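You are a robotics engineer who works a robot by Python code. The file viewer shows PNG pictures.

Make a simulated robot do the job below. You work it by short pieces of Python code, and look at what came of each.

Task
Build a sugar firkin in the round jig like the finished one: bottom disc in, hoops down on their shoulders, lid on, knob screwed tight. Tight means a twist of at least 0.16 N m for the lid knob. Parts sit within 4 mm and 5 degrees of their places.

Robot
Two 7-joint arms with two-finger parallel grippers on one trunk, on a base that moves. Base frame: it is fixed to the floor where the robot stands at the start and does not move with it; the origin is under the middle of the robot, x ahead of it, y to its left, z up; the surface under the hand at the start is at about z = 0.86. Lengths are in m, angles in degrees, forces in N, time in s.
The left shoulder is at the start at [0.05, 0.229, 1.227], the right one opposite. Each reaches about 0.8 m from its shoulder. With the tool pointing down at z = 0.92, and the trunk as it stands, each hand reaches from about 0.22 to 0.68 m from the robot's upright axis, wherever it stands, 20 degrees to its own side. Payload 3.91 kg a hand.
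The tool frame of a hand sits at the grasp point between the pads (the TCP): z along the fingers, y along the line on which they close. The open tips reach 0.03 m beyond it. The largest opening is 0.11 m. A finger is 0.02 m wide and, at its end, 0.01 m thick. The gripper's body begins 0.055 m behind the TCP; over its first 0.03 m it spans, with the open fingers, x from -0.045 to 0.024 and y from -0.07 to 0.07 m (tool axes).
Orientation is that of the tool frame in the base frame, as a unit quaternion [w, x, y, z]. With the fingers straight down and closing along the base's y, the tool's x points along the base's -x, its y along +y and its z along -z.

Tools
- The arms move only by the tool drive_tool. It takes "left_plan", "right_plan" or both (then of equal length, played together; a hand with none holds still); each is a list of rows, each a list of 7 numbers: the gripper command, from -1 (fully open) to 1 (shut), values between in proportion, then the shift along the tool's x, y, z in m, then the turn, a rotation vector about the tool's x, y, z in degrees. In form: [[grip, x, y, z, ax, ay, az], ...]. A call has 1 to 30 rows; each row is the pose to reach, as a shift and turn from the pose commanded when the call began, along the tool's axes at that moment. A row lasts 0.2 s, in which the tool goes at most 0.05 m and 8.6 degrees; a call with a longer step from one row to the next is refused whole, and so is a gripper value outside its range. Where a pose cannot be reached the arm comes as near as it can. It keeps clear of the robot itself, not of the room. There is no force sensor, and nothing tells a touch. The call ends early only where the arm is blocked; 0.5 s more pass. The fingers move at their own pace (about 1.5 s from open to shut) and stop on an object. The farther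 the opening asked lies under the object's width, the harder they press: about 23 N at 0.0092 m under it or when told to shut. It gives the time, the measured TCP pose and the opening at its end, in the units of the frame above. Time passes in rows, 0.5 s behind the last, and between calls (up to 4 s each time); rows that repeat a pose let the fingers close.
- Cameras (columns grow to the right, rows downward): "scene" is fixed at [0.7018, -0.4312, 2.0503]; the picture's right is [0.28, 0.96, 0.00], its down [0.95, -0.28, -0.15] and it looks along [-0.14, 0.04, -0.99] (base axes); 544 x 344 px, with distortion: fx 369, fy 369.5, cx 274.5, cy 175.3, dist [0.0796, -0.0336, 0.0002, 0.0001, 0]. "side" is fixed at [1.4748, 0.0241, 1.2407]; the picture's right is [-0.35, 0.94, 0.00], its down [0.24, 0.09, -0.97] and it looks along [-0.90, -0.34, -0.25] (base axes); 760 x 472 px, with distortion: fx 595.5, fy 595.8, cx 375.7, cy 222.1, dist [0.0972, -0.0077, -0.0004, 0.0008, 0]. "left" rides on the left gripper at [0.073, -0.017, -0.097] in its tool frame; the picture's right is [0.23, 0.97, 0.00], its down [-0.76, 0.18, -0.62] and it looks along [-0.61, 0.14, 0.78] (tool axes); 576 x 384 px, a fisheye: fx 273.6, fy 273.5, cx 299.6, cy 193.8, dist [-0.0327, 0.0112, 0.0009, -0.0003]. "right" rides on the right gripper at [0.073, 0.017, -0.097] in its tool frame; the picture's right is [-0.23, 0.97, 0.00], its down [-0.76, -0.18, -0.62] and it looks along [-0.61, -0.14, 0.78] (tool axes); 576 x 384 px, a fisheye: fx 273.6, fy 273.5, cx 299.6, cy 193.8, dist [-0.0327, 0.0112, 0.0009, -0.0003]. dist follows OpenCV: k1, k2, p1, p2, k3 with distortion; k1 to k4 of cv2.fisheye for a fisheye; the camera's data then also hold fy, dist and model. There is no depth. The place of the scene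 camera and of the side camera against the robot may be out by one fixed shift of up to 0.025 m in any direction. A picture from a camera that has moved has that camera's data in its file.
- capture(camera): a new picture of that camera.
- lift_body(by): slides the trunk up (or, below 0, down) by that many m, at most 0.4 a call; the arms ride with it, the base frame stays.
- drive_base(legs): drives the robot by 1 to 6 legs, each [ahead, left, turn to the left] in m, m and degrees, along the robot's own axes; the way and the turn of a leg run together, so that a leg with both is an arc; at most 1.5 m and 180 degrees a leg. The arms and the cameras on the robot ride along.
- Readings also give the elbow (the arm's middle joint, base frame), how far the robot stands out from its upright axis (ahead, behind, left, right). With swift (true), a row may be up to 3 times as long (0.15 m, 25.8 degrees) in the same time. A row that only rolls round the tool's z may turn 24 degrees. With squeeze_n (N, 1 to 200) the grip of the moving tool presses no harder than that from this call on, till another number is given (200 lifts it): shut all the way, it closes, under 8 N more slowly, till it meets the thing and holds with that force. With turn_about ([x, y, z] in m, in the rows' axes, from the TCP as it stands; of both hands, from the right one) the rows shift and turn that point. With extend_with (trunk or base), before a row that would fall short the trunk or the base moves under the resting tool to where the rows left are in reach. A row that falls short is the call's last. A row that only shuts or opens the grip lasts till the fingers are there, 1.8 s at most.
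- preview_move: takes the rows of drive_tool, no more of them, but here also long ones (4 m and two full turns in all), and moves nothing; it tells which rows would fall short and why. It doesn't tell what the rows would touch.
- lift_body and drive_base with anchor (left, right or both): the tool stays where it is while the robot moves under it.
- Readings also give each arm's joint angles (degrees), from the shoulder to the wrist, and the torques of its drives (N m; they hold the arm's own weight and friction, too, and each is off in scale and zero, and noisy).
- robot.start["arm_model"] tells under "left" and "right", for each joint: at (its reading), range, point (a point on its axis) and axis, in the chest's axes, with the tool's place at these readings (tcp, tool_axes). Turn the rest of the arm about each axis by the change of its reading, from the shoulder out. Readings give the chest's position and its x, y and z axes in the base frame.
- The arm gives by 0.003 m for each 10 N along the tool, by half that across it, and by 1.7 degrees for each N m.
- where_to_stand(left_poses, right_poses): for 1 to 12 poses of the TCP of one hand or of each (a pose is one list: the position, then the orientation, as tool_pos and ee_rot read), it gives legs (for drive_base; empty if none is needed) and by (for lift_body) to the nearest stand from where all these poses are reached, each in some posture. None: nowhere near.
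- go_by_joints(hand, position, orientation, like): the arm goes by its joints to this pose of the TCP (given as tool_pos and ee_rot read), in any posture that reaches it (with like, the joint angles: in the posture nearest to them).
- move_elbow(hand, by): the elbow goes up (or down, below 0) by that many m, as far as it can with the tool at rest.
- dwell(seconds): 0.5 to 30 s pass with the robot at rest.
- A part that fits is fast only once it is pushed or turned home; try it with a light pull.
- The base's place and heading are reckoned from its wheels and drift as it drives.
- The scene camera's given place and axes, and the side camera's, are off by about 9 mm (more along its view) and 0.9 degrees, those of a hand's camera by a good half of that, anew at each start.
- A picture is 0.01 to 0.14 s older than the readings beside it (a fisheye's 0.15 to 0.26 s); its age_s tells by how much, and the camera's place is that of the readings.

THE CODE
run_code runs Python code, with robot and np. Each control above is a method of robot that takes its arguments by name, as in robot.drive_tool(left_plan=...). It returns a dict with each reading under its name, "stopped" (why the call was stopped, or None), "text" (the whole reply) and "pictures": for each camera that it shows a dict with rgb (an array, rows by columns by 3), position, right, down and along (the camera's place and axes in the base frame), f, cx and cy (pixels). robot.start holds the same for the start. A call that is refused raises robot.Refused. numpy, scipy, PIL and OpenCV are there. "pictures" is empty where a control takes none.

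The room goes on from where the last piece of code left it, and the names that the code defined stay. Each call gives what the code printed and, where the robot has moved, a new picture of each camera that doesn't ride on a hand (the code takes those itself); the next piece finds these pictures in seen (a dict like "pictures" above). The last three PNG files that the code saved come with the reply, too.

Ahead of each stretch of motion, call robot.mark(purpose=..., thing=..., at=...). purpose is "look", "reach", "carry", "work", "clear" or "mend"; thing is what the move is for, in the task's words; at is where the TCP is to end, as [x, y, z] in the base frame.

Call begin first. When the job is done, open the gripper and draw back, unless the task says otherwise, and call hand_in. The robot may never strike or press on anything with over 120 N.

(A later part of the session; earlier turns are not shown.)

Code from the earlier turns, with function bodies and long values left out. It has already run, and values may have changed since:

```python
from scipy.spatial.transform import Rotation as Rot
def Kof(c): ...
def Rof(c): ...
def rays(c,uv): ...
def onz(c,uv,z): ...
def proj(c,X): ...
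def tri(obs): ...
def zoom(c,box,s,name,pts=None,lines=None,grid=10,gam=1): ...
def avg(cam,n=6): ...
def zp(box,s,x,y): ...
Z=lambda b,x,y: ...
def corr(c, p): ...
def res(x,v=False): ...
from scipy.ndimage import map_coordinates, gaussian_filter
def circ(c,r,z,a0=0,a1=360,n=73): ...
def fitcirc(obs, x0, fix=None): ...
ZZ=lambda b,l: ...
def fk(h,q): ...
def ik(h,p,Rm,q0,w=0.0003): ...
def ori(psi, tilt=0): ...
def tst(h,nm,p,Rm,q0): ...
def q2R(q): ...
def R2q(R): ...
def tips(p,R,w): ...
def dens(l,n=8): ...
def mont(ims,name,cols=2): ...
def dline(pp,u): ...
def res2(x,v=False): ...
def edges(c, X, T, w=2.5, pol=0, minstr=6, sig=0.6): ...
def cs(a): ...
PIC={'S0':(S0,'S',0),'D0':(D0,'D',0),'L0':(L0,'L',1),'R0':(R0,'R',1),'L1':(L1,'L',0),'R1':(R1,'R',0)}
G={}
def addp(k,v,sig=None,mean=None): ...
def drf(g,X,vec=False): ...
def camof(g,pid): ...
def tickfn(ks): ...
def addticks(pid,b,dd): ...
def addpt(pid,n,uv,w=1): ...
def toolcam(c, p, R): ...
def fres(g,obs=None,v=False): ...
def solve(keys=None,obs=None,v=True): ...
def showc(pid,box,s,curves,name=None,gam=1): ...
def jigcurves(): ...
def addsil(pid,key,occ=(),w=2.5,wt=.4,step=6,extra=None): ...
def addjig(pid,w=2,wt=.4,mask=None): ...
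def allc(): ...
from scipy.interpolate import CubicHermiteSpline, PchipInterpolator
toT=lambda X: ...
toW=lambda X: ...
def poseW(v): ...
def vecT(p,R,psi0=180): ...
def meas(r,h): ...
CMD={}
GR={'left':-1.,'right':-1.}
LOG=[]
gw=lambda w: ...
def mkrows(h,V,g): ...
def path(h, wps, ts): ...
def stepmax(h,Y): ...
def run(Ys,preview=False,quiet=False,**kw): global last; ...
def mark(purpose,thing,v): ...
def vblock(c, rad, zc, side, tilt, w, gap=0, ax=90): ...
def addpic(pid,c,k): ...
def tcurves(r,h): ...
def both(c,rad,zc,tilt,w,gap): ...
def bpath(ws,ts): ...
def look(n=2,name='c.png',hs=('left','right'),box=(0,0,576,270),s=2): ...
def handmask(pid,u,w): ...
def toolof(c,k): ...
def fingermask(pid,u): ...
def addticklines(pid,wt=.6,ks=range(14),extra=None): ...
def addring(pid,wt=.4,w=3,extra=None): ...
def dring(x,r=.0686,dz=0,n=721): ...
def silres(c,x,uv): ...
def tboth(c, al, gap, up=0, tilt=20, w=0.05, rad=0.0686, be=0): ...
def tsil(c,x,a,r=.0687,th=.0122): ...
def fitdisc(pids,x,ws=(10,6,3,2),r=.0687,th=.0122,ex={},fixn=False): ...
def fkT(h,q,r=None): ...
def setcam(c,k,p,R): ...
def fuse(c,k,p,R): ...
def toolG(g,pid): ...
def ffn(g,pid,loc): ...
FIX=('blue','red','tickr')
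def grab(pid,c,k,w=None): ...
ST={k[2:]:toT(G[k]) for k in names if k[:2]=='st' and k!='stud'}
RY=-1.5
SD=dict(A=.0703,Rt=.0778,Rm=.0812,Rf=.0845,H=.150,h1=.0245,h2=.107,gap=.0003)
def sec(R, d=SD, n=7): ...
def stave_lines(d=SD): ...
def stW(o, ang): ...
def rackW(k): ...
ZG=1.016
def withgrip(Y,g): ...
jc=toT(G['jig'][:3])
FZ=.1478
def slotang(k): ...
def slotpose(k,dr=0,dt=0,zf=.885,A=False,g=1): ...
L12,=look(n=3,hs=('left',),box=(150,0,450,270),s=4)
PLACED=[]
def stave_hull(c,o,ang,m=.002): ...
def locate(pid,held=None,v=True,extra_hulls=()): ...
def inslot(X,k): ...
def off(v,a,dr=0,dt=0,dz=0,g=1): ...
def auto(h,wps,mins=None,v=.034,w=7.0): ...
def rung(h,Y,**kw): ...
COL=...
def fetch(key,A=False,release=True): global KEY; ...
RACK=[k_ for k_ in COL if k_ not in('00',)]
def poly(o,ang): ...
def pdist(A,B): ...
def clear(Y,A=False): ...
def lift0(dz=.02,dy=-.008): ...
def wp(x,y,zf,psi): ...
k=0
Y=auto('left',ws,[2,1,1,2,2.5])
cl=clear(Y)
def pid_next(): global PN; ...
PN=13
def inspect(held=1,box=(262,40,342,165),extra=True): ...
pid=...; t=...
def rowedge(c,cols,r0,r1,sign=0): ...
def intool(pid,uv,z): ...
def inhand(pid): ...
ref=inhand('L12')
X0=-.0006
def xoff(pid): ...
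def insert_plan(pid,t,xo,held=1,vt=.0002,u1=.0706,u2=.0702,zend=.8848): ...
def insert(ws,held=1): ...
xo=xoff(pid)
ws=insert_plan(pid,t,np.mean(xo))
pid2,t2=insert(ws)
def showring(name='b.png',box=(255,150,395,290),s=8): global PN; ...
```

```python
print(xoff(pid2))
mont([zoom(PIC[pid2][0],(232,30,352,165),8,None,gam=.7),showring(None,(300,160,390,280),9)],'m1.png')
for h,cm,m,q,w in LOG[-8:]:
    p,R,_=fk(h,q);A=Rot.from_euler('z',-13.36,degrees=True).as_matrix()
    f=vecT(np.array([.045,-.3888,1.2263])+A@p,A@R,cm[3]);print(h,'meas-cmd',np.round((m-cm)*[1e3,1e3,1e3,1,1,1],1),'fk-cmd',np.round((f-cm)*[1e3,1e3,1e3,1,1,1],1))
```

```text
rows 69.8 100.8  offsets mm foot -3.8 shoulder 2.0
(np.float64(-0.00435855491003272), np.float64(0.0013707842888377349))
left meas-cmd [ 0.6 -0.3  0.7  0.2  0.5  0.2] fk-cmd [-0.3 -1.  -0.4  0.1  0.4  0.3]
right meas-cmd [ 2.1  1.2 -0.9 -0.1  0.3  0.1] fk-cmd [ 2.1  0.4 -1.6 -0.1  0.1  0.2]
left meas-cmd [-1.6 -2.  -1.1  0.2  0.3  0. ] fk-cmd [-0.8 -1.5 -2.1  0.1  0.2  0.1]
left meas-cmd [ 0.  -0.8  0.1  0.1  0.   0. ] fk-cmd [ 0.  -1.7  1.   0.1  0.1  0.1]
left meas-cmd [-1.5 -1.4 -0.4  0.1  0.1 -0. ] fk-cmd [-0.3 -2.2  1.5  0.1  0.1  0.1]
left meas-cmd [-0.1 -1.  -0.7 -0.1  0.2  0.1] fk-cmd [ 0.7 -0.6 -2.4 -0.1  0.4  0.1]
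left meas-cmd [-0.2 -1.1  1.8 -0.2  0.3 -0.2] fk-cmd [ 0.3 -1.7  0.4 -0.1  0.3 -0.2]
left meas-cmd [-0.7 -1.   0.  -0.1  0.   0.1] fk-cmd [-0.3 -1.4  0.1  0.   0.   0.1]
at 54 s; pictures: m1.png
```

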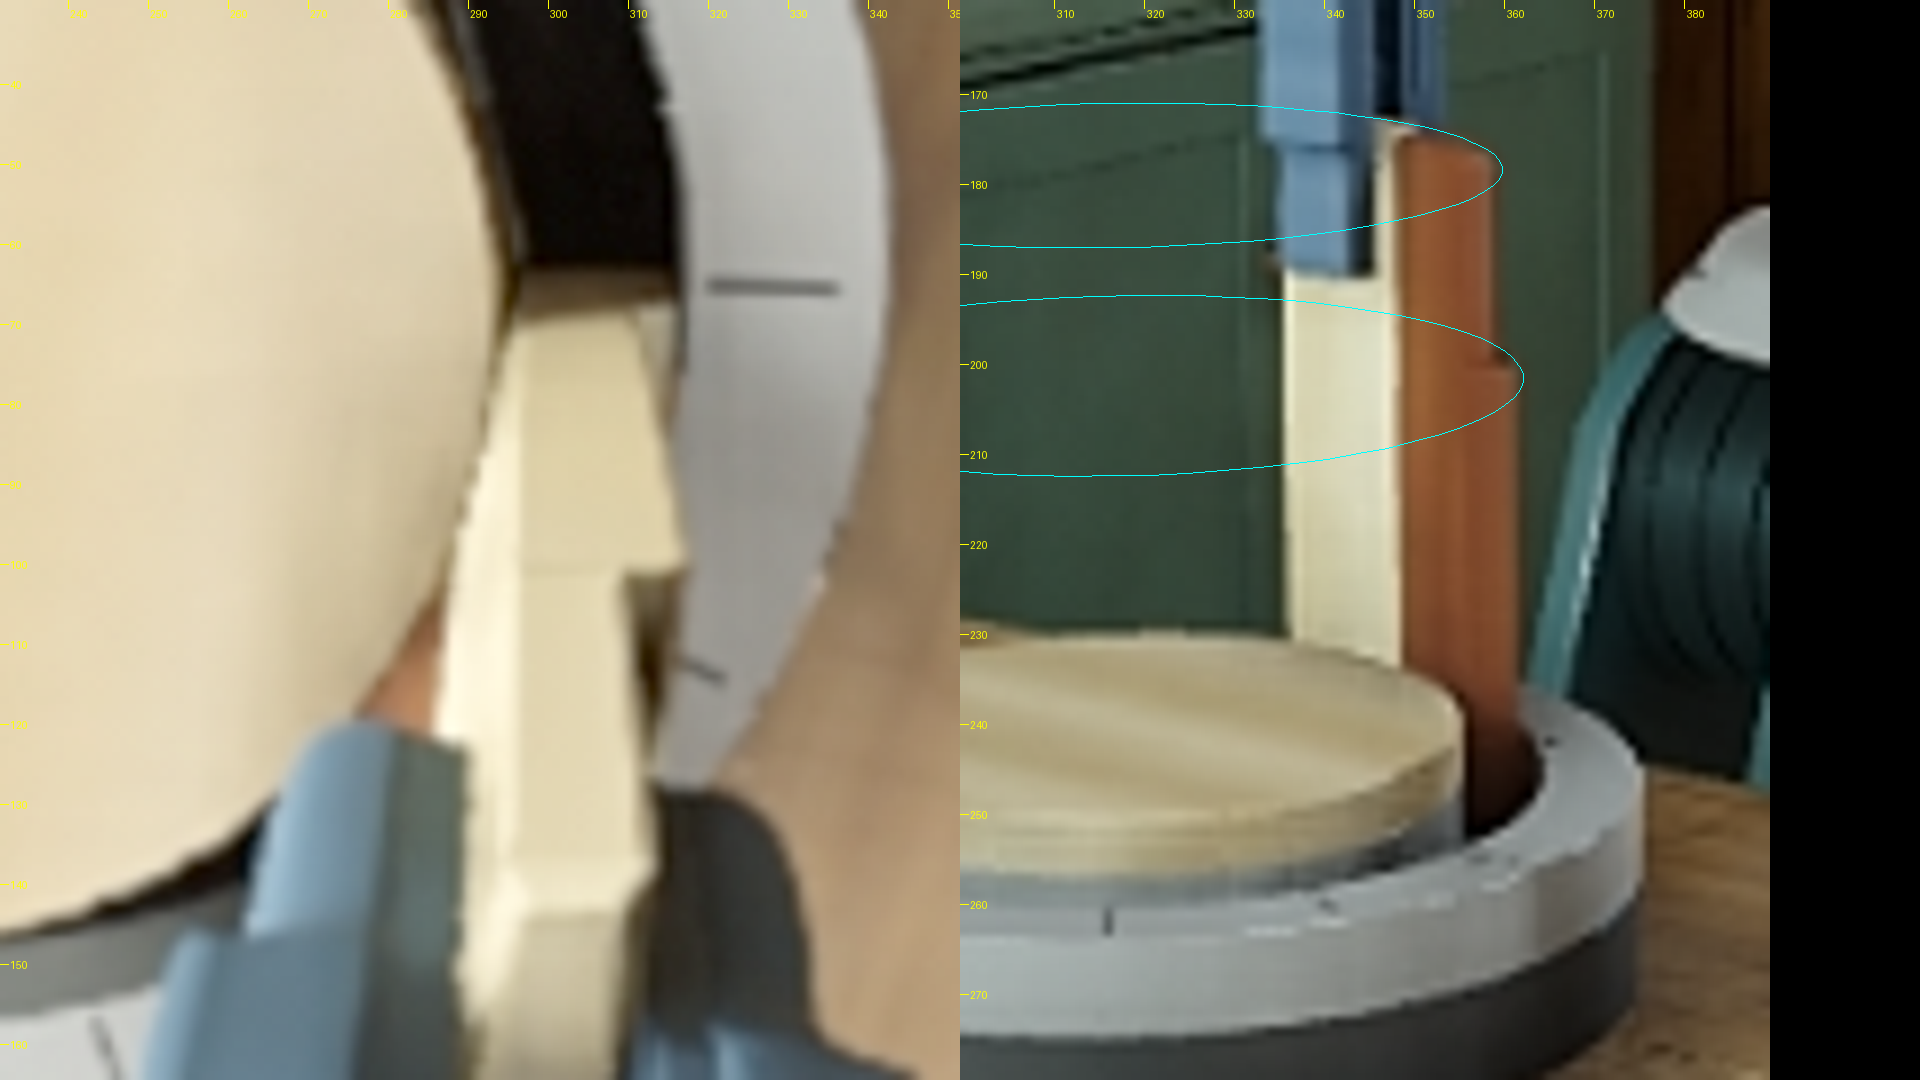

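```python
FN=0
def out(ims,cols=2):
    global FN
    FN+=1;mont(ims,'m%d.png'%FN,cols)
BXY=np.array([-.001,-.0007,0])
def grasp(key,A=False):
    global XO,gpid
    PLACED.append(k)
    Y=fetch(key,A);r=rung('left',Y)
    assert .007<r['left_width']<.0095,r['left_width']
    gpid=pid_next();c=avg('left',2);grab(gpid,c,'L')
    XO=xoff(gpid) if not A else (0,0)
def sp(k,dr,dt,zf,A=False):
    v=slotpose(k,dr,dt-np.mean(XO)*(-1 if A else 1),zf,A);v[:3]-=BXY;return v
def carry(via,A=False,dt=.0012,app=(.008,.007),mins=None,pv=False):
    global pid,t
    assert abs(XO[0]-XO[1])<.0012,XO
    ws=[lift0()]+via+[sp(k,app[0],app[1],.925,A),sp(k,.002,dt+.0002,.9175,A),sp(k,.0006,dt,.908,A)]
    Y=auto('left',ws,[2]+[1]*len(via)+[2,2,2]);cl=clear(Y,A);print(len(Y),cl)
    assert cl[2]>.921 and cl[3]>.9075
    if len(Y)<=30:
        rr=robot.preview_move(left_plan=mkrows('left',Y[:,:6],Y[:,6]));assert 'every row' in rr['text'],rr['text']
    if pv: return Y
    assert cl[1]>-.001
    mark('carry',COL[KEY]+' stave',ws[-1]);r=rung('left',Y);RACK.remove(KEY)
    pid,t=inspect(-1 if A else 1)
    if not A: xo=xoff(pid)
    return zoom(PIC[pid][0],(232,30,352,165),7,None,gam=.7)
def insert_plan(t,xo,held=1,vt=0,u1=.0706,u2=.0702,zend=.8848):
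    a=slotang(k);p,R=poseW(t);f=inslot(p+R@[xo,-.005*held,FZ],k);print('foot u,v,z',np.round(f*1e3,1))
    c=CMD['left'].copy();zf=c[2]-FZ+np.clip(f[2]-(c[2]-FZ),-.002,.001)
    return [off(c,a,u1-f[0],(vt-f[1])*.7,.9045-zf),off(c,a,(u1+u2)/2-f[0],vt-f[1],.898-zf),off(c,a,u2-f[0],vt-f[1],zend-zf)]
def insert(held=1,vt=0,**kw):
    global pid2,t2,BXY
    ws=insert_plan(t,np.mean(XO),held,vt,**kw)
    mark('carry',COL[KEY]+' stave',ws[-1]);r=run({'left':path('left',ws,[1.8,3,6])})
    pid2,t2=inspect(held);p,R=poseW(t2);f=inslot(p+R@[np.mean(XO),-.005*held,FZ],k);print('SEATED foot u,v,z',np.round(f*1e3,1))
    BXY=np.r_[.5*BXY[:2]+.5*(t2-CMD['left'])[:2],0]
    if held==1: print('shoulder row',rowedge(PIC[pid2][0],[310,311,312],94,112))
    assert f[2]<.888 and meas(r,'left')[2]-CMD['left'][2]<.0035
    return zoom(PIC[pid2][0],(232,30,352,165),7,None,gam=.7)
grasp('01');k=1
im=carry([wp(-.136,.19,.915,269),wp(-.122,.07,.927,274),wp(-.108,-.015,.927,286)])
out([im,showring(None)])
```

```text
left t 58.3 err mm [-0.6 -0.6 -0.2] deg [-0.09  0.23  0.12] w 0.0083 q [120.8, 79.1, -126.7, 133.8, -90.3, 81.3, -40.1] chest z 1.2235
rows 63.9 101.8  offsets mm foot 1.6 shoulder 1.4
17 ('30r02 34r11 35r11 41r11 74r11 89r20 70s-1 47s-1 29s0 19s0 16s0 2s0 8s0 5s0 1s0 1s0 1s0', np.float64(0.000539728692739185), 1, np.float64(0.9080000000000001))
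left t 62.0 err mm [-0.1 -0.7  0.2] deg [-0.07  0.1   0.23] w 0.0082 q [112.2, 11.6, -108.7, 104.7, -71.6, 71.8, 20.7] chest z 1.2226
L17 tickl 23 mean -0.01 rms 0.11
L17 ring 36 mean -0.22 rms 0.29
true-cmd [-0.46 -1.08  1.76 -0.11  0.09  0.14] noise [ 0.7  0.9 -1.6 -0.5  0.2  0.1]
L17 tcp in slot [  75.5    0.8 1057.6] yaw -0.11
rows 63.9 101.9  offsets mm foot 1.6 shoulder 1.4
at 62 s; pictures: scene, side
```

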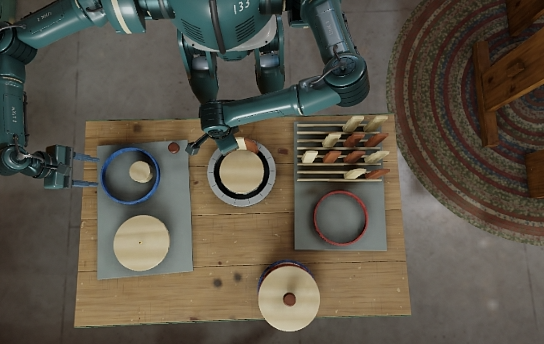

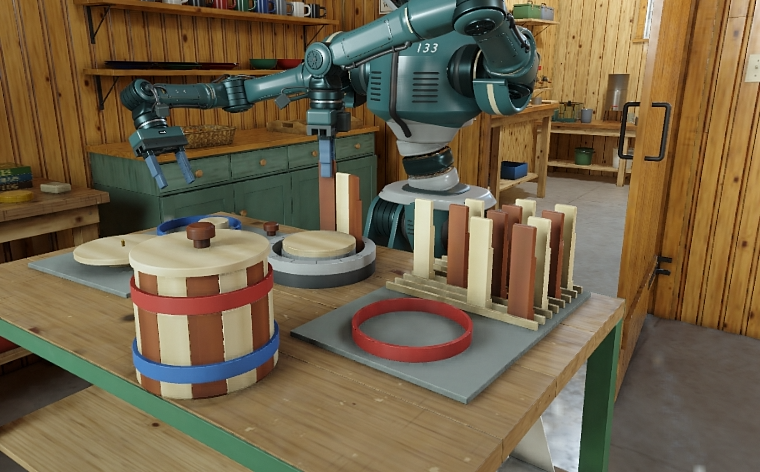

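```python
def showring(name=None,box=(255,150,395,290),s=7):
    c=avg('side',3);PIC['Dx']=(c,'D',0);return showc('Dx',box,s,[circ(G['jig'],.0794,1.035),circ(G['jig'],.0834,.991)],name)
im2=insert(vt=-.0002)
out([im2,showring()])
```

```text
foot u,v,z [ 70.1   2.  909.8]
left t 63.5 err mm [-0.2 -1.3  0.8] deg [-0.07  0.18  0.15] w 0.0082 q [110.0, 11.2, -110.7, 105.2, -74.4, 69.5, 21.8] chest z 1.2226
L18 tickl 22 mean -0.04 rms 0.10
L18 ring 35 mean -0.09 rms 0.21
true-cmd [-0.75 -0.88  1.26 -0.06  0.12  0.06] noise [ 0.7  0.2 -0.3 -0.4  0.3  0.7]
L18 tcp in slot [  75.7   -1.7 1032.9] yaw -0.06
SEATED foot u,v,z [ 70.6  -0.5 885.1]
shoulder row 101.89999999999952
at 64 s; pictures: scene, side, m2.png
```

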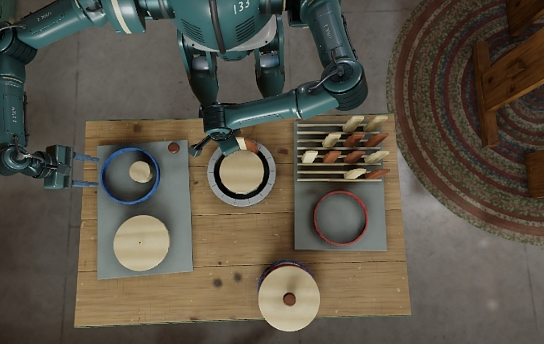

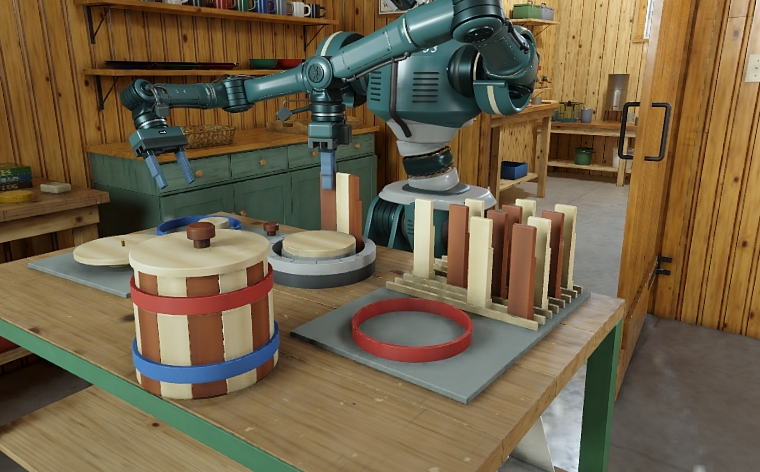

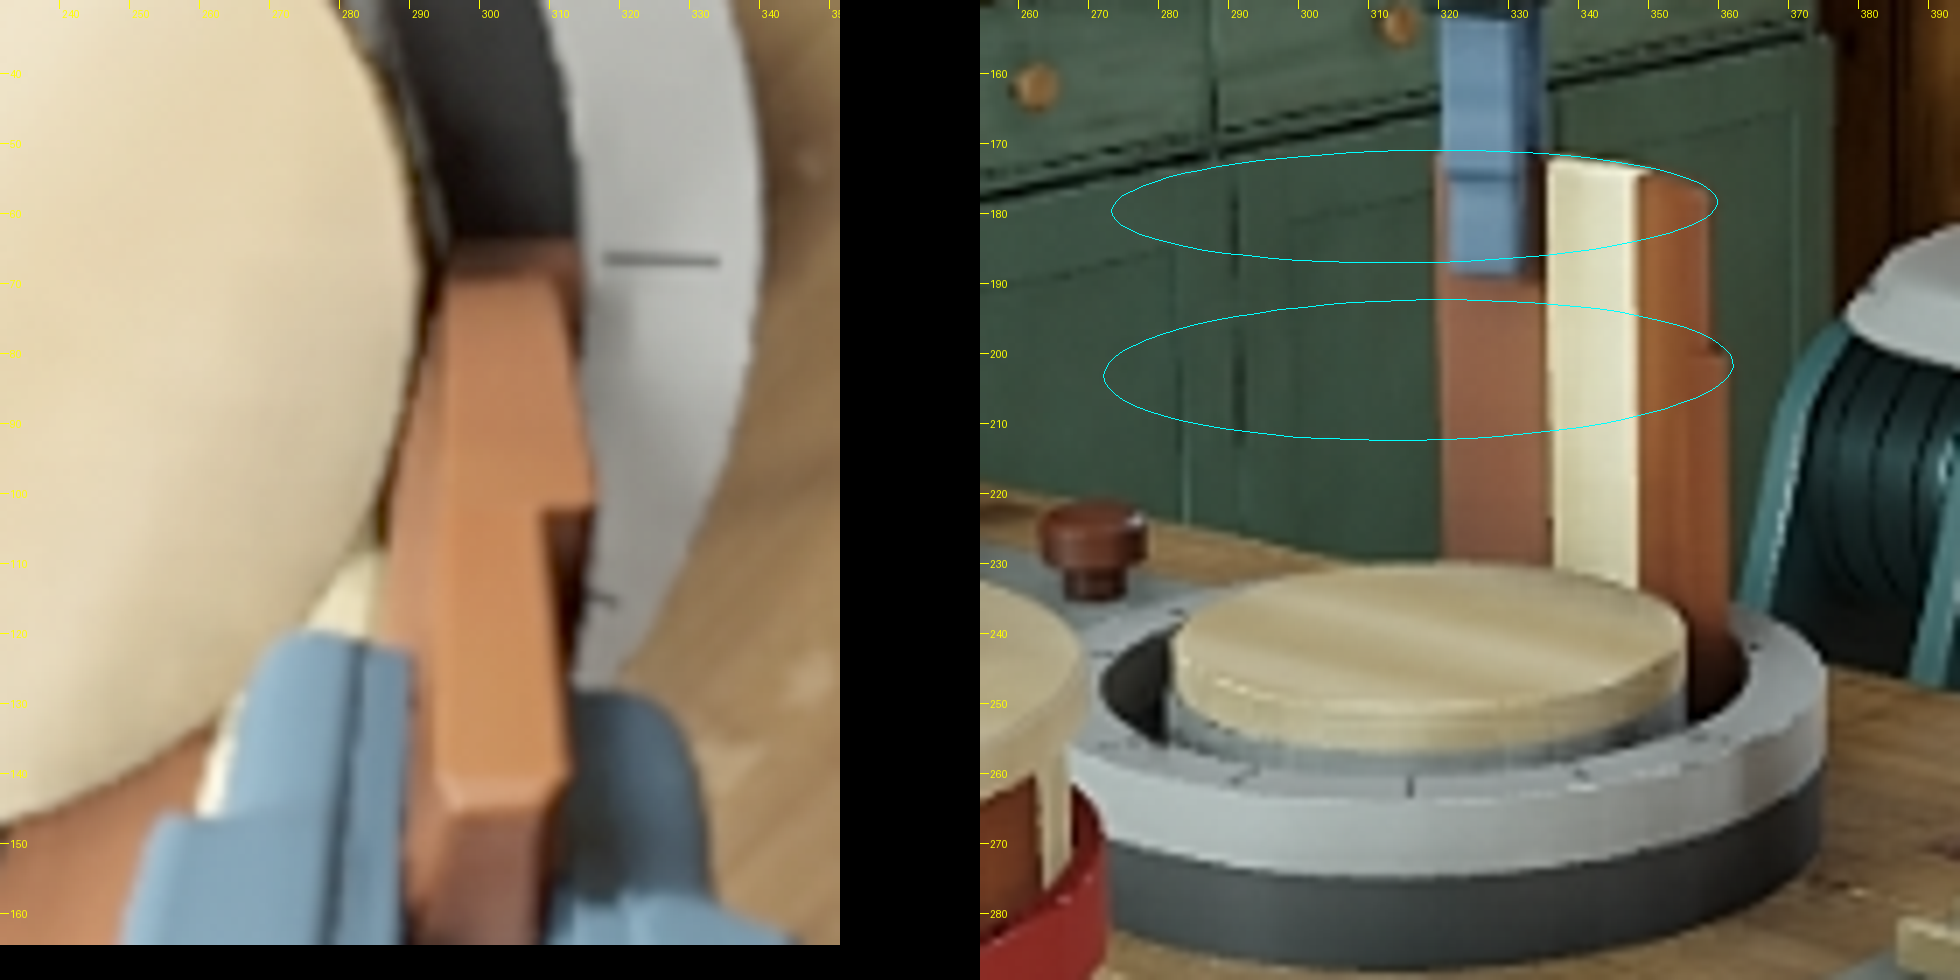

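```python
def inner(k,A=False): return sp(k,-.022,.012,.929,A)
grasp('20');k=2
im=carry([wp(-.022,.11,.929,285),inner(k)],app=(.001,.008))
im2=insert(vt=-.0002)
out([im2,showring()])
```

```text
left t 68.0 err mm [-1.6 -0.8 -1.2] deg [ 0.07  0.02 -0.16] w 0.0083 q [108.3, 53.1, -116.2, 114.0, -84.3, 75.4, -35.4] chest z 1.2238
rows 63.9 103.3  offsets mm foot 1.6 shoulder 0.6
18 ('31r21 36r21 49r21 80r21 67s-1 44s-1 29s-1 15s-1 28s-1 23s1 13s1 10s1 9s1 7s1 3s1 2s1 1s1 1s1', np.float64(0.0013276885853246707), np.float64(0.9255790227461691), np.float64(0.9080000000000001))
left t 72.0 err mm [-0.9 -0.6 -0.8] deg [-0.09  0.26  0.  ] w 0.0082 q [112.2, 6.0, -109.8, 96.3, -69.0, 71.4, 42.9] chest z 1.2232
L20 tickl 20 mean -0.01 rms 0.10
L20 ring 32 mean -0.09 rms 0.18
true-cmd [-0.47 -1.09 -0.55 -0.05  0.27  0.  ] noise [ 0.6  0.  -0.3  0.1  0.4  0.4]
L20 tcp in slot [  75.8    1.2 1055.2] yaw -0.05
rows 63.8 103.4  offsets mm foot 1.7 shoulder 0.5
foot u,v,z [ 70.8   2.4 907.5]
left t 73.7 err mm [ 0.3 -1.7 -0.3] deg [-0.09  0.2   0.1 ] w 0.0082 q [110.2, 5.7, -111.6, 97.0, -71.3, 69.2, 43.9] chest z 1.2232
L21 tickl 19 mean 0.01 rms 0.10
L21 ring 31 mean -0.02 rms 0.17
true-cmd [-0.34 -1.52 -0.13 -0.06  0.14  0.04] noise [ 0.3  0.4  0.2 -0.6  0.5 -0.1]
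L21 tcp in slot [  75.5   -1.1 1033. ] yaw -0.06
SEATED foot u,v,z [ 70.4  -0.2 885.2]
shoulder row 103.29999999999944
at 74 s; pictures: scene, side, m3.png
```

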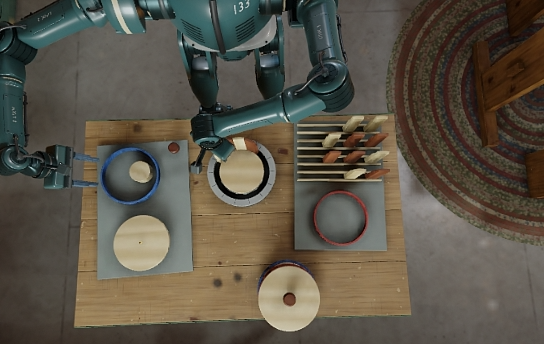

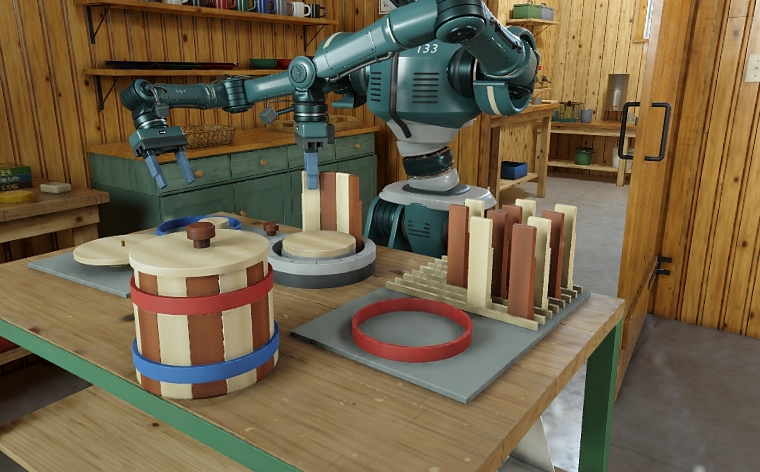

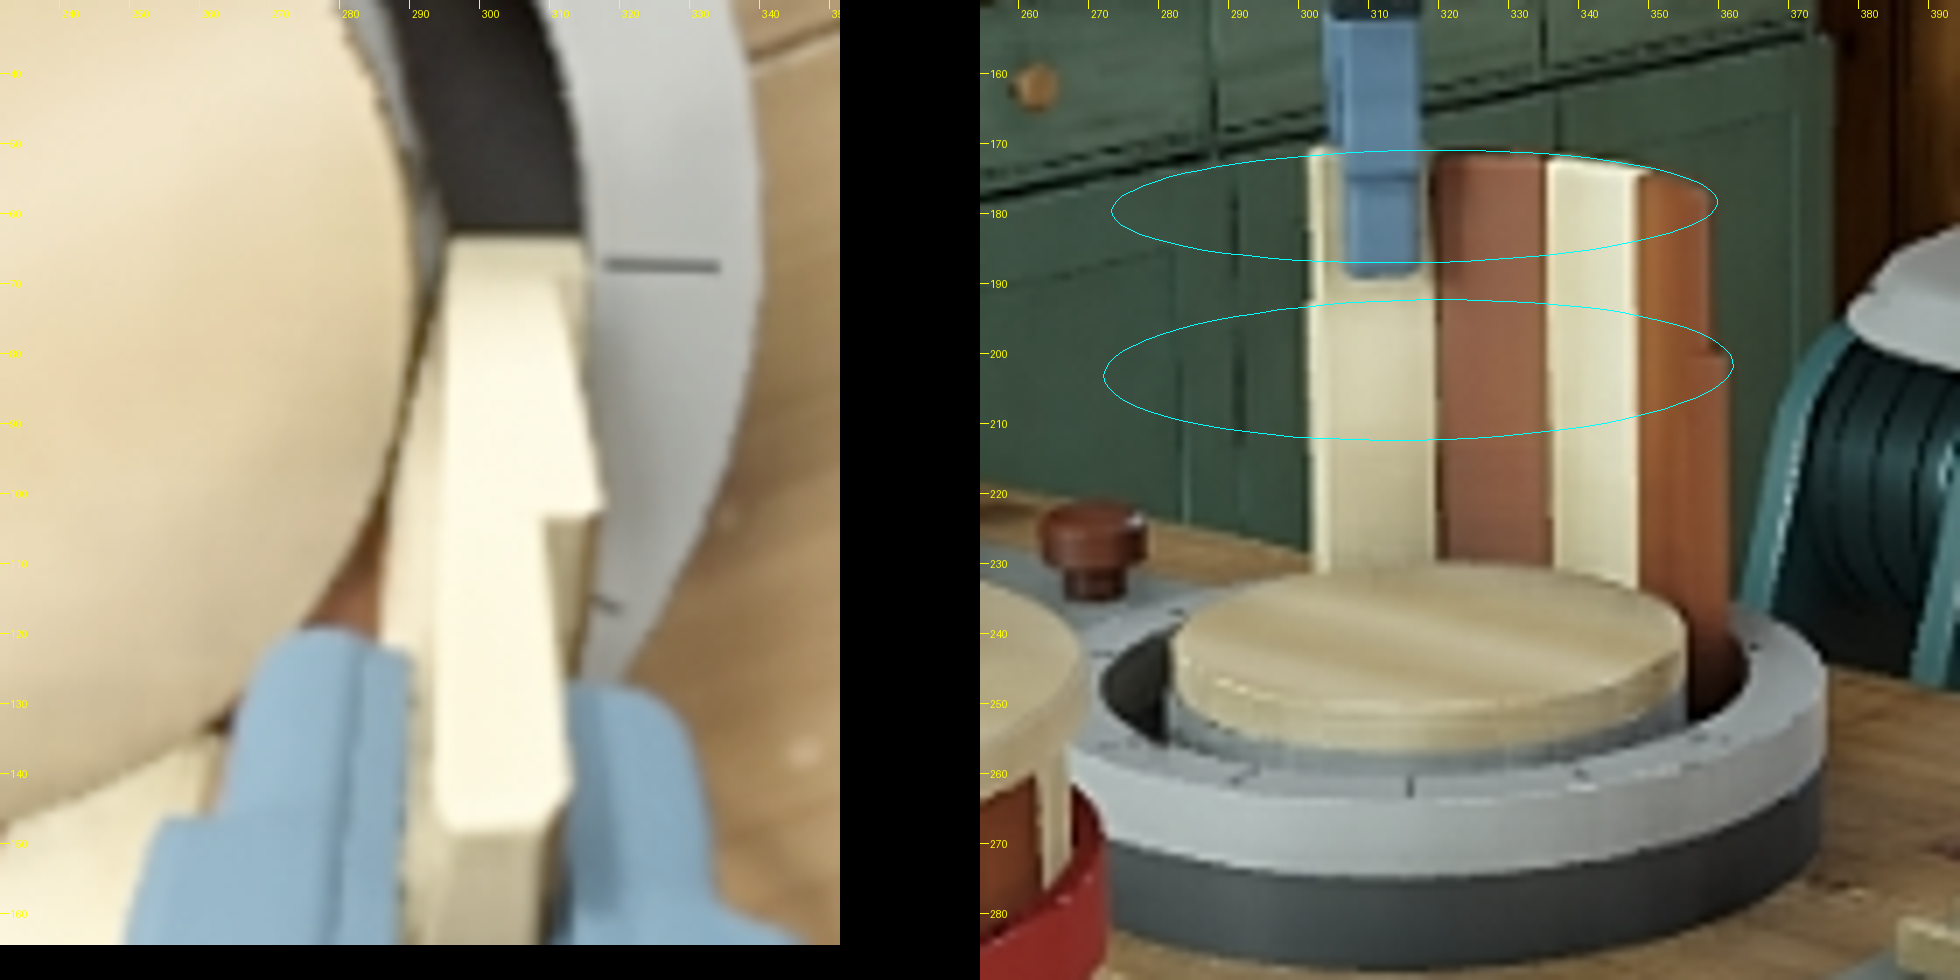

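```python
import inspect as _i
def carry(via,A=False,dt=.0012,app=(.001,.008),pv=False):
    global pid,t,XO
    assert abs(XO[0]-XO[1])<.002,XO
    XO=(.7*XO[0]+.3*XO[1],)*2
    ws=[lift0()]+via+[sp(k,app[0],app[1],.925,A),sp(k,.002,dt*1.15,.9175,A),sp(k,.0006,dt,.9085,A)]
    Y=auto('left',ws,[2]+[1]*len(via)+[1.7,1.7,1.7]);cl=clear(Y,A);print(len(Y),cl)
    assert cl[2]>.921 and cl[3]>.9075
    if len(Y)<=30:
        rr=robot.preview_move(left_plan=mkrows('left',Y[:,:6],Y[:,6]));assert 'every row' in rr['text'],rr['text']
    if pv: return Y
    assert cl[1]>-.0001
    mark('carry',COL[KEY]+' stave',ws[-1]);r=rung('left',Y);RACK.remove(KEY)
    pid,t=inspect(-1 if A else 1)
    if not A:
        xo=xoff(pid);assert abs(.7*xo[0]+.3*xo[1]-XO[0])<.001
    return zoom(PIC[pid][0],(232,30,352,165),7,None,gam=.7)
grasp('21');k=3
carry([wp(-.03,.2,.915,275),wp(-.012,.09,.929,305),inner(k)]);ia=insert(vt=-.0002)
grasp('11');k=4
carry([wp(-.075,.21,.915,280),wp(-.012,.10,.929,318),inner(k)]);ib=insert(vt=-.0002)
out([ia,ib]);out([showring()],1)
```

```text
left t 78.2 err mm [-0.9 -0.4 -1.1] deg [-0.    0.25 -0.05] w 0.0083 q [110.5, 62.9, -118.0, 111.7, -84.6, 77.6, -46.9] chest z 1.2229
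rows 65.2 103.5  offsets mm foot 0.5 shoulder 0.5
22 ('30r22 35r22 36r11 41r11 60r11 85r11 82s-1 69s-1 57s-1 46s-1 34s-1 30s-1 43s-1 43s1 29s2 15s2 10s2 9s2 6s2 3s2 2s2 2s2', np.float64(0.0020836698630726977), np.float64(0.9264797545918404), np.float64(0.9085000000000001))
left t 83.1 err mm [-0.7 -0.4 -1. ] deg [ 0.14  0.08 -0.33] w 0.0082 q [111.4, 2.3, -111.1, 86.9, -66.4, 72.2, 62.6] chest z 1.2229
L23 tickl 16 mean -0.05 rms 0.09
L23 ring 28 mean -0.19 rms 0.31
true-cmd [-0.71 -0.86 -0.54  0.14  0.06 -0.31] noise [ 0.9  0.5 -0.5 -0.3  0.3  0.5]
L23 tcp in slot [  75.5    1.2 1055.8] yaw 0.14
rows 65.0 103.6  offsets mm foot 0.6 shoulder 0.4
foot u,v,z [ 71.3   1.2 907.9]
left t 84.5 err mm [-0.1  0.3  0.4] deg [ 0.14  0.08 -0.33] w 0.0082 q [109.5, 2.1, -112.7, 87.5, -68.2, 70.0, 63.4] chest z 1.2229
L24 tickl 16 mean -0.05 rms 0.12
L24 ring 28 mean -0.22 rms 0.28
true-cmd [-0.1  -0.58  1.48  0.13  0.02 -0.35] noise [ 1.1  0.4 -1.2 -0.1  0.1  0.5]
L24 tcp in slot [  74.     0.3 1034.6] yaw 0.13
SEATED foot u,v,z [ 69.9   0.2 886.8]
shoulder row 103.59999999999943
left t 89.6 err mm [-1.1 -0.4 -0.8] deg [ 0.48  0.09 -0.07] w 0.0083 q [110.4, 71.5, -117.0, 123.3, -88.7, 80.1, -42.5] chest z 1.2231
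rows 63.4 101.4  offsets mm foot 2.1 shoulder 1.6
25 ('30r12 35r12 51r12 87r12 114r22 88s-1 76s-1 72s-1 68s-1 63s-1 55s-1 44s-1 31s-1 43s-1 55s-1 62s2 46s3 30s3 15s3 7s3 8s3 5s3 2s3 1s3 1s3', np.float64(0.0009367710964896533), np.float64(0.9265008708818387), np.float64(0.9085000000000001))
left t 94.9 err mm [-0.5 -1.   1.1] deg [ 0.24  0.   -0.23] w 0.0082 q [110.2, 0.6, -112.0, 78.9, -65.1, 73.7, 82.3] chest z 1.2209
L26 tickl 13 mean -0.13 rms 0.15
L26 ring 24 mean -0.09 rms 0.21
true-cmd [-0.17 -0.79  0.77  0.13 -0.   -0.28] noise [ 0.1  0.  -0.3  0.1 -0.5  0.8]
L26 tcp in slot [  75.8    0.  1057.1] yaw 0.13
rows 63.2 101.4  offsets mm foot 2.3 shoulder 1.6
foot u,v,z [ 71.5   1.4 909.2]
left t 96.4 err mm [ 0.7 -0.4  1. ] deg [ 0.24  0.   -0.23] w 0.0082 q [108.0, 0.4, -113.6, 79.5, -66.9, 71.3, 83.0] chest z 1.2209
L27 tickl 13 mean -0.20 rms 0.21
L27 ring 24 mean -0.01 rms 0.22
true-cmd [ 0.59 -0.49  0.27  0.16 -0.   -0.28] noise [ 0.3  0.1  0.2 -0.4 -0.3  1.7]
L27 tcp in slot [  74.4   -0.7 1032.1] yaw 0.16
SEATED foot u,v,z [ 70.1   0.6 884.3]
shoulder row 101.39999999999955
at 96 s; pictures: scene, side, m4.png, m5.png
```

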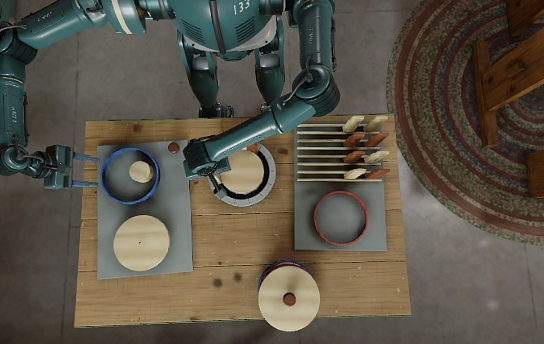

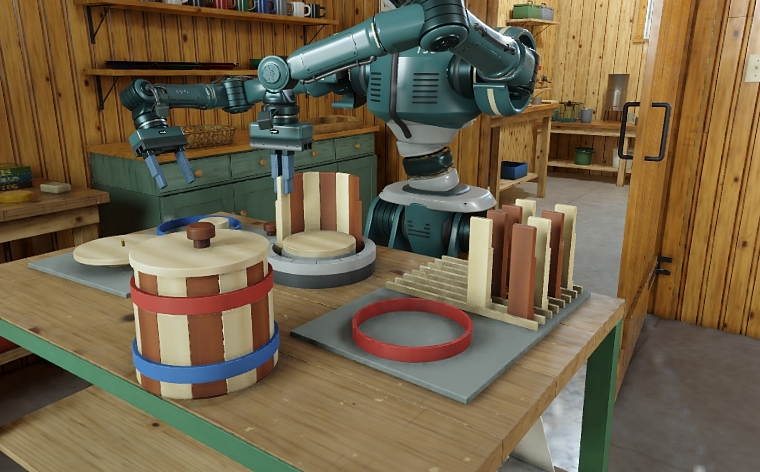

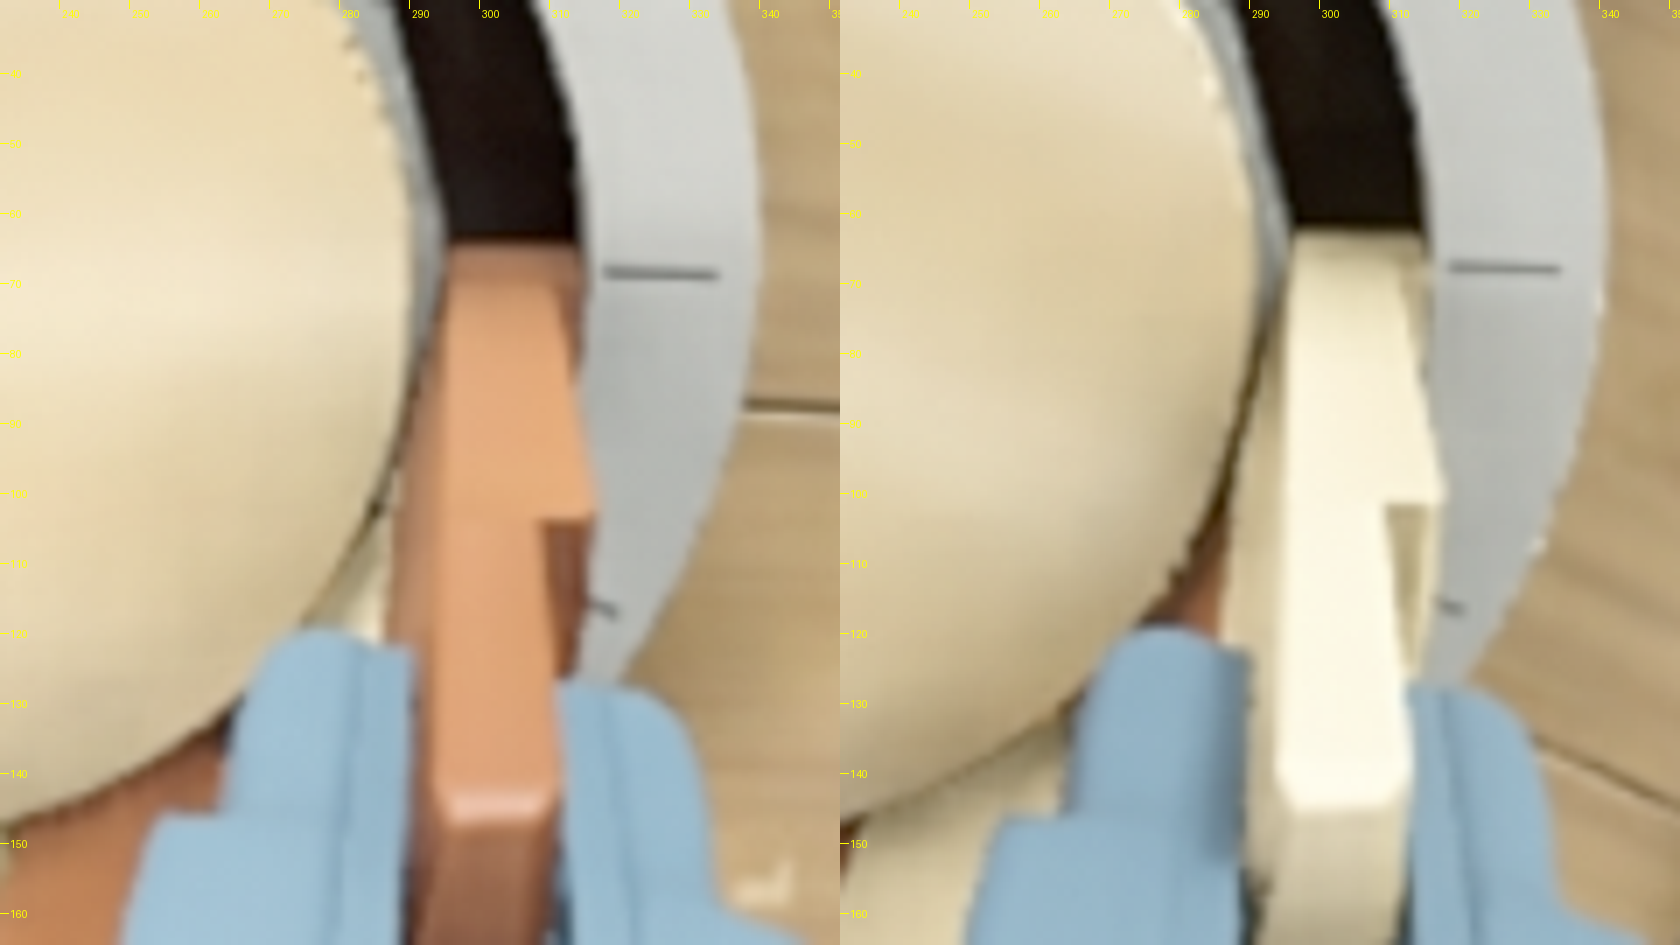

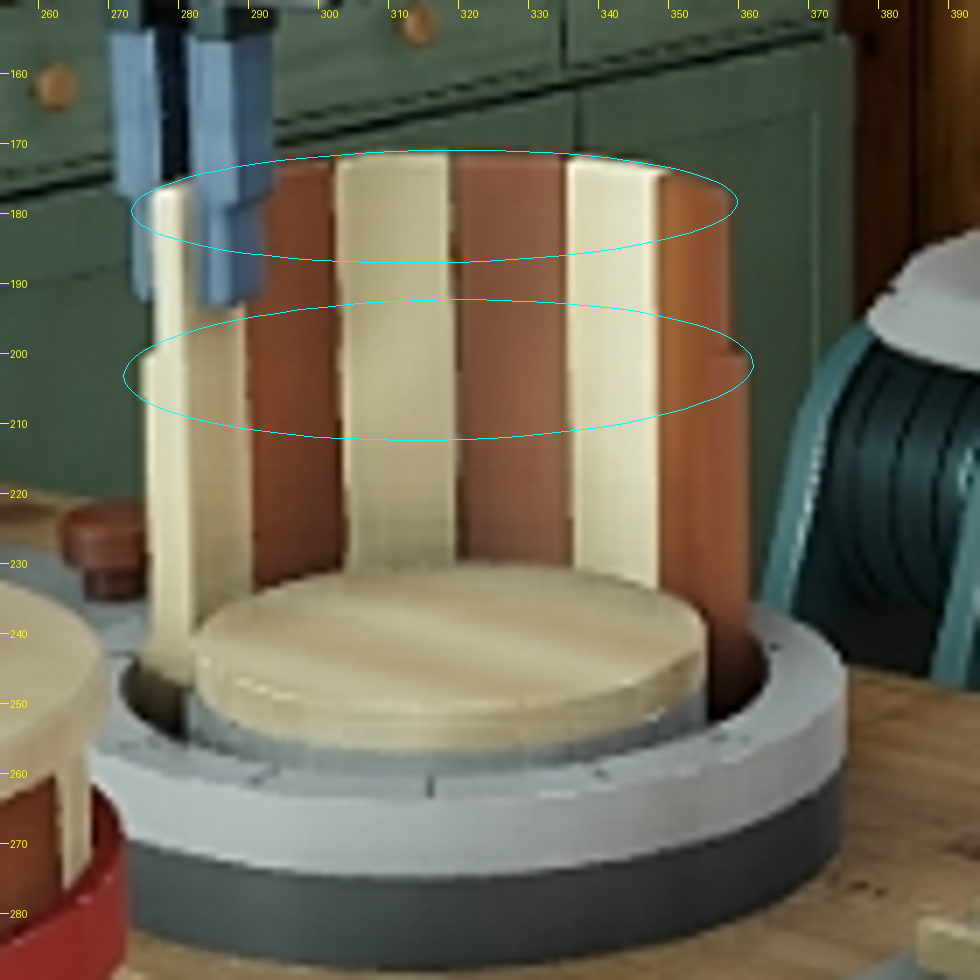

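```python
def even(via):
    # spread the turn evenly over the way up to the last via point
    c=lift0();P_=np.vstack([c[:2]]+[v[:2] for v in via]);s=np.cumsum(np.linalg.norm(np.diff(P_,axis=0),axis=1));s/=s[-1]
    for v,f in zip(via,s): v[3]=c[3]+(via[-1][3]-c[3])*f
    return via
grasp('22');k=5
carry(even([wp(-.028,.27,.912,0),wp(-.005,.11,.93,0),inner(k)]),dt=.0008);ia=insert(vt=-.0004)
grasp('32');k=6
carry(even([wp(.024,.27,.912,0),wp(.03,.11,.93,0),inner(k)]),dt=.0008);ib=insert(vt=-.0004)
out([ia,ib]);out([showring()],1)
```

```text
left t 102.7 err mm [ 0.1 -0.1 -1.4] deg [0.16 0.3  0.21] w 0.0083 q [108.8, 70.9, -116.4, 106.2, -86.3, 79.8, -59.3] chest z 1.2244
rows 63.7 101.6  offsets mm foot 1.8 shoulder 1.5
29 ('30r23 34r23 36r12 36r12 35r12 52r12 66r32 80r32 96r32 113r32 123s-1 109s-1 95s-1 80s-1 66s-1 53s-1 40s-1 49s-1 54s-1 67s4 48s4 29s4 14s4 7s4 8s4 5s4 1s4 1s4 1s4', np.float64(0.0005975001994497025), np.float64(0.9263052353290748), np.float64(0.9085000000000001))
left t 109.0 err mm [-0.2 -1.3  0.3] deg [ 0.26 -0.07 -0.34] w 0.0082 q [108.0, 1.1, -111.9, 72.9, -65.9, 75.6, 102.4] chest z 1.2219
L29 tickl 12 mean -0.20 rms 0.22
L29 ring 19 mean 0.04 rms 0.20
true-cmd [-0.54 -0.91 -0.64  0.11 -0.03 -0.36] noise [ 0.1  0.1  0.3 -0.4 -0.4  1.1]
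L29 tcp in slot [  75.6   -1.  1055.7] yaw 0.11
rows 63.7 101.5  offsets mm foot 1.8 shoulder 1.6
foot u,v,z [ 71.5   0.  907.8]
left t 110.5 err mm [ 0.7 -0.6  1.2] deg [ 0.26 -0.05 -0.22] w 0.0082 q [106.0, 0.9, -113.2, 73.3, -67.3, 73.5, 102.9] chest z 1.2219
L30 tickl 13 mean -0.11 rms 0.15
L30 ring 19 mean -0.02 rms 0.21
true-cmd [ 0.32 -1.29  0.93  0.12 -0.02 -0.23] noise [ 0.2  0.5  0.3 -0.8 -0.   0.7]
L30 tcp in slot [  75.1   -1.  1034.2] yaw 0.12
SEATED foot u,v,z [ 70.7   0.1 886.4]
shoulder row 101.49999999999955
left t 117.2 err mm [-1.3 -1.  -1.5] deg [0.16 0.16 0.02] w 0.0083 q [103.5, 62.5, -111.0, 93.6, -84.2, 80.5, -63.5] chest z 1.2214
rows 61.8 98.8  offsets mm foot 3.6 shoulder 3.1
33 ('29r33 33r33 40r33 54r33 72r33 86r12 84r12 90r12 109r12 126r12 139r12 148r12 151s-1 138s-1 125s-1 113s-1 101s-1 90s-1 79s-1 77s-1 77s-1 72s-1 68s5 51s5 37s5 24s5 13s5 5s5 7s5 3s5 -0s5 -0s5 -1s5', np.float64(-0.0005836895408398178), np.float64(0.9263556079357722), np.float64(0.9084999999999999))
Traceback (most recent call last):
  File "code46", line 10, in <module>
    carry(even([wp(.024,.27,.912,0),wp(.03,.11,.93,0),inner(k)]),dt=.0008);ib=insert(vt=-.0004)
    ~~~~~^^^^^^^^^^^^^^^^^^^^^^^^^^^^^^^^^^^^^^^^^^^^^^^^^^^^^^^^^^^^^^^^^
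  File "code45", line 13, in carry
    assert cl[1]>-.0001
           ^^^^^^^^^^^^
AssertionError
at 117 s; pictures: scene, side
```

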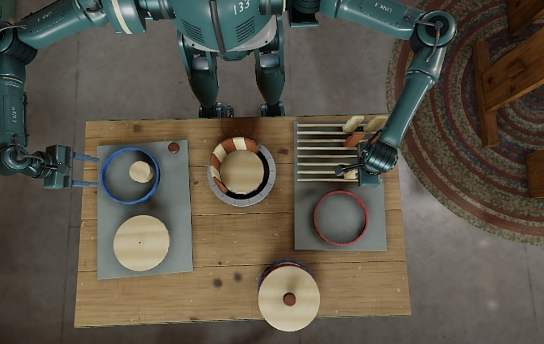

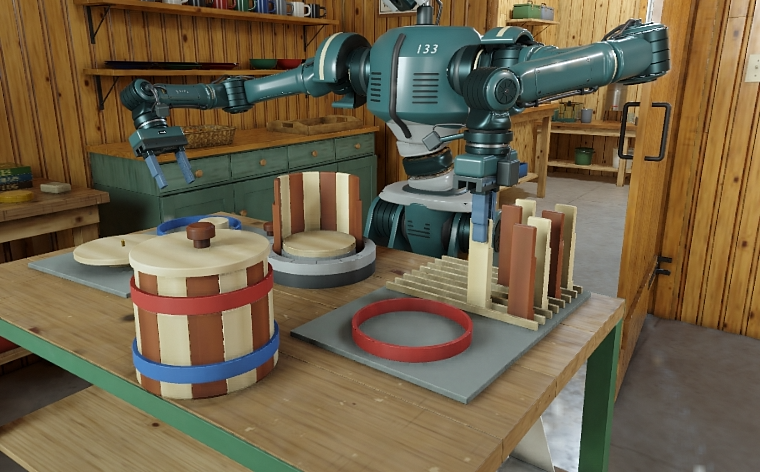

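```python
def auto(h,wps,mins=None,v=.036,w=7.6):
    P_=np.vstack([np.r_[CMD[h],GR[h]],np.array(wps)]);d=np.linalg.norm(np.diff(P_[:,:3],axis=0),axis=1);an=np.linalg.norm(np.diff(P_[:,3:6],axis=0),axis=1)
    tt=np.r_[0,np.cumsum(np.maximum(np.maximum(d/v,an/w),mins if mins is not None else 1.))]
    dd=PchipInterpolator(tt,P_).derivative()(tt);dd[0]*=.35;dd[-1]*=.1;S_=CubicHermiteSpline(tt,P_,dd)
    tau=np.linspace(0,tt[-1],1500);Q=S_(tau);dq=np.diff(Q,axis=0)
    T_=np.r_[0,np.cumsum(np.maximum(np.diff(tau),np.maximum(np.linalg.norm(dq[:,:3],axis=1)/.045,np.linalg.norm(dq[:,3:6],axis=1)/8.35)))]
    n=int(np.ceil(T_[-1]));return S_(np.interp(np.arange(1,n+1)*T_[-1]/n,T_,tau))
def clear(Y,A=False):
    V=np.vstack([CMD['left'],Y[:,:6]]);V=dens(V,4);o_=[]
    obs=[('s%d'%k,poly(jc+.0701*cs(slotang(k)),slotang(k))) for k in PLACED]+[('r'+k,poly(ST[k]-.0043*cs(180+RY),180+RY)) for k in RACK if k!=KEY]
    for v in V:
        a=v[3]+(90 if A else -90);P_=poly(v[:3]+BXY-.005*cs(a)+XO[0]*cs(v[3]),a);d=[(pdist(P_,q),n) for n,q in obs]
        m=min(d) if d else (1,'');o_.append((m[0],m[1],v[2]-FZ,np.linalg.norm(P_-jc[:2],axis=1).min()))
    return ' '.join('%.0f%s'%(o[0]*1e3,o[1]) for o in o_[3::4]),min(o[0] for o in o_),min([o[2] for o in o_ if o[3]<.069] or [1]),min([o[2] for o in o_ if o[3]<.11] or [1])
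carry(even([wp(.024,.27,.912,0),wp(.03,.11,.93,0),inner(k)]),dt=.001);ib=insert(vt=-.0004)
out([ia,ib]);out([showring()],1)
```

```text
29 ('33r33 38r33 49r33 68r33 87r33 86r12 89r12 113r12 132r12 147r12 156r12 140s-1 125s-1 111s-1 98s-1 85s-1 79s-1 81s-1 76s-1 71s5 52s5 35s5 20s5 8s5 9s5 7s5 3s5 2s5 2s5', np.float64(0.0017158772250346907), np.float64(0.9255622702398711), np.float64(0.9085000000000001))
left t 123.3 err mm [ 0.7 -1.4 -0.1] deg [-0.06  0.    0.  ] w 0.0082 q [107.4, 3.6, -112.5, 70.6, -65.9, 76.6, 123.3] chest z 1.2216
L32 tickl 9 mean -0.09 rms 0.11
L32 ring 15 mean -0.26 rms 0.38
true-cmd [ 0.77 -1.25  0.78 -0.09 -0.07 -0.1 ] noise [ 0.4  0.5 -0.2 -0.3  0.   0.4]
L32 tcp in slot [  76.4   -1.8 1057.1] yaw -0.09
rows 61.6 98.7  offsets mm foot 3.7 shoulder 3.1
foot u,v,z [ 71.7   0.8 909.3]
left t 125.0 err mm [-0.1 -0.4 -1.4] deg [-0.07 -0.2  -0.16] w 0.0082 q [105.3, 3.6, -113.8, 71.6, -67.5, 74.0, 124.3] chest z 1.2216
L33 tickl 9 mean -0.13 rms 0.14
L33 ring 15 mean -0.17 rms 0.29
true-cmd [-0.16 -0.6  -0.9  -0.11 -0.21 -0.18] noise [ 0.2  0.8 -0.1 -0.6 -0.2  0.4]
L33 tcp in slot [  73.8   -2.9 1030.9] yaw -0.11
SEATED foot u,v,z [ 69.3  -0.6 883.1]
shoulder row 98.8999999999997
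at 125 s; pictures: scene, side, m6.png, m7.png
```

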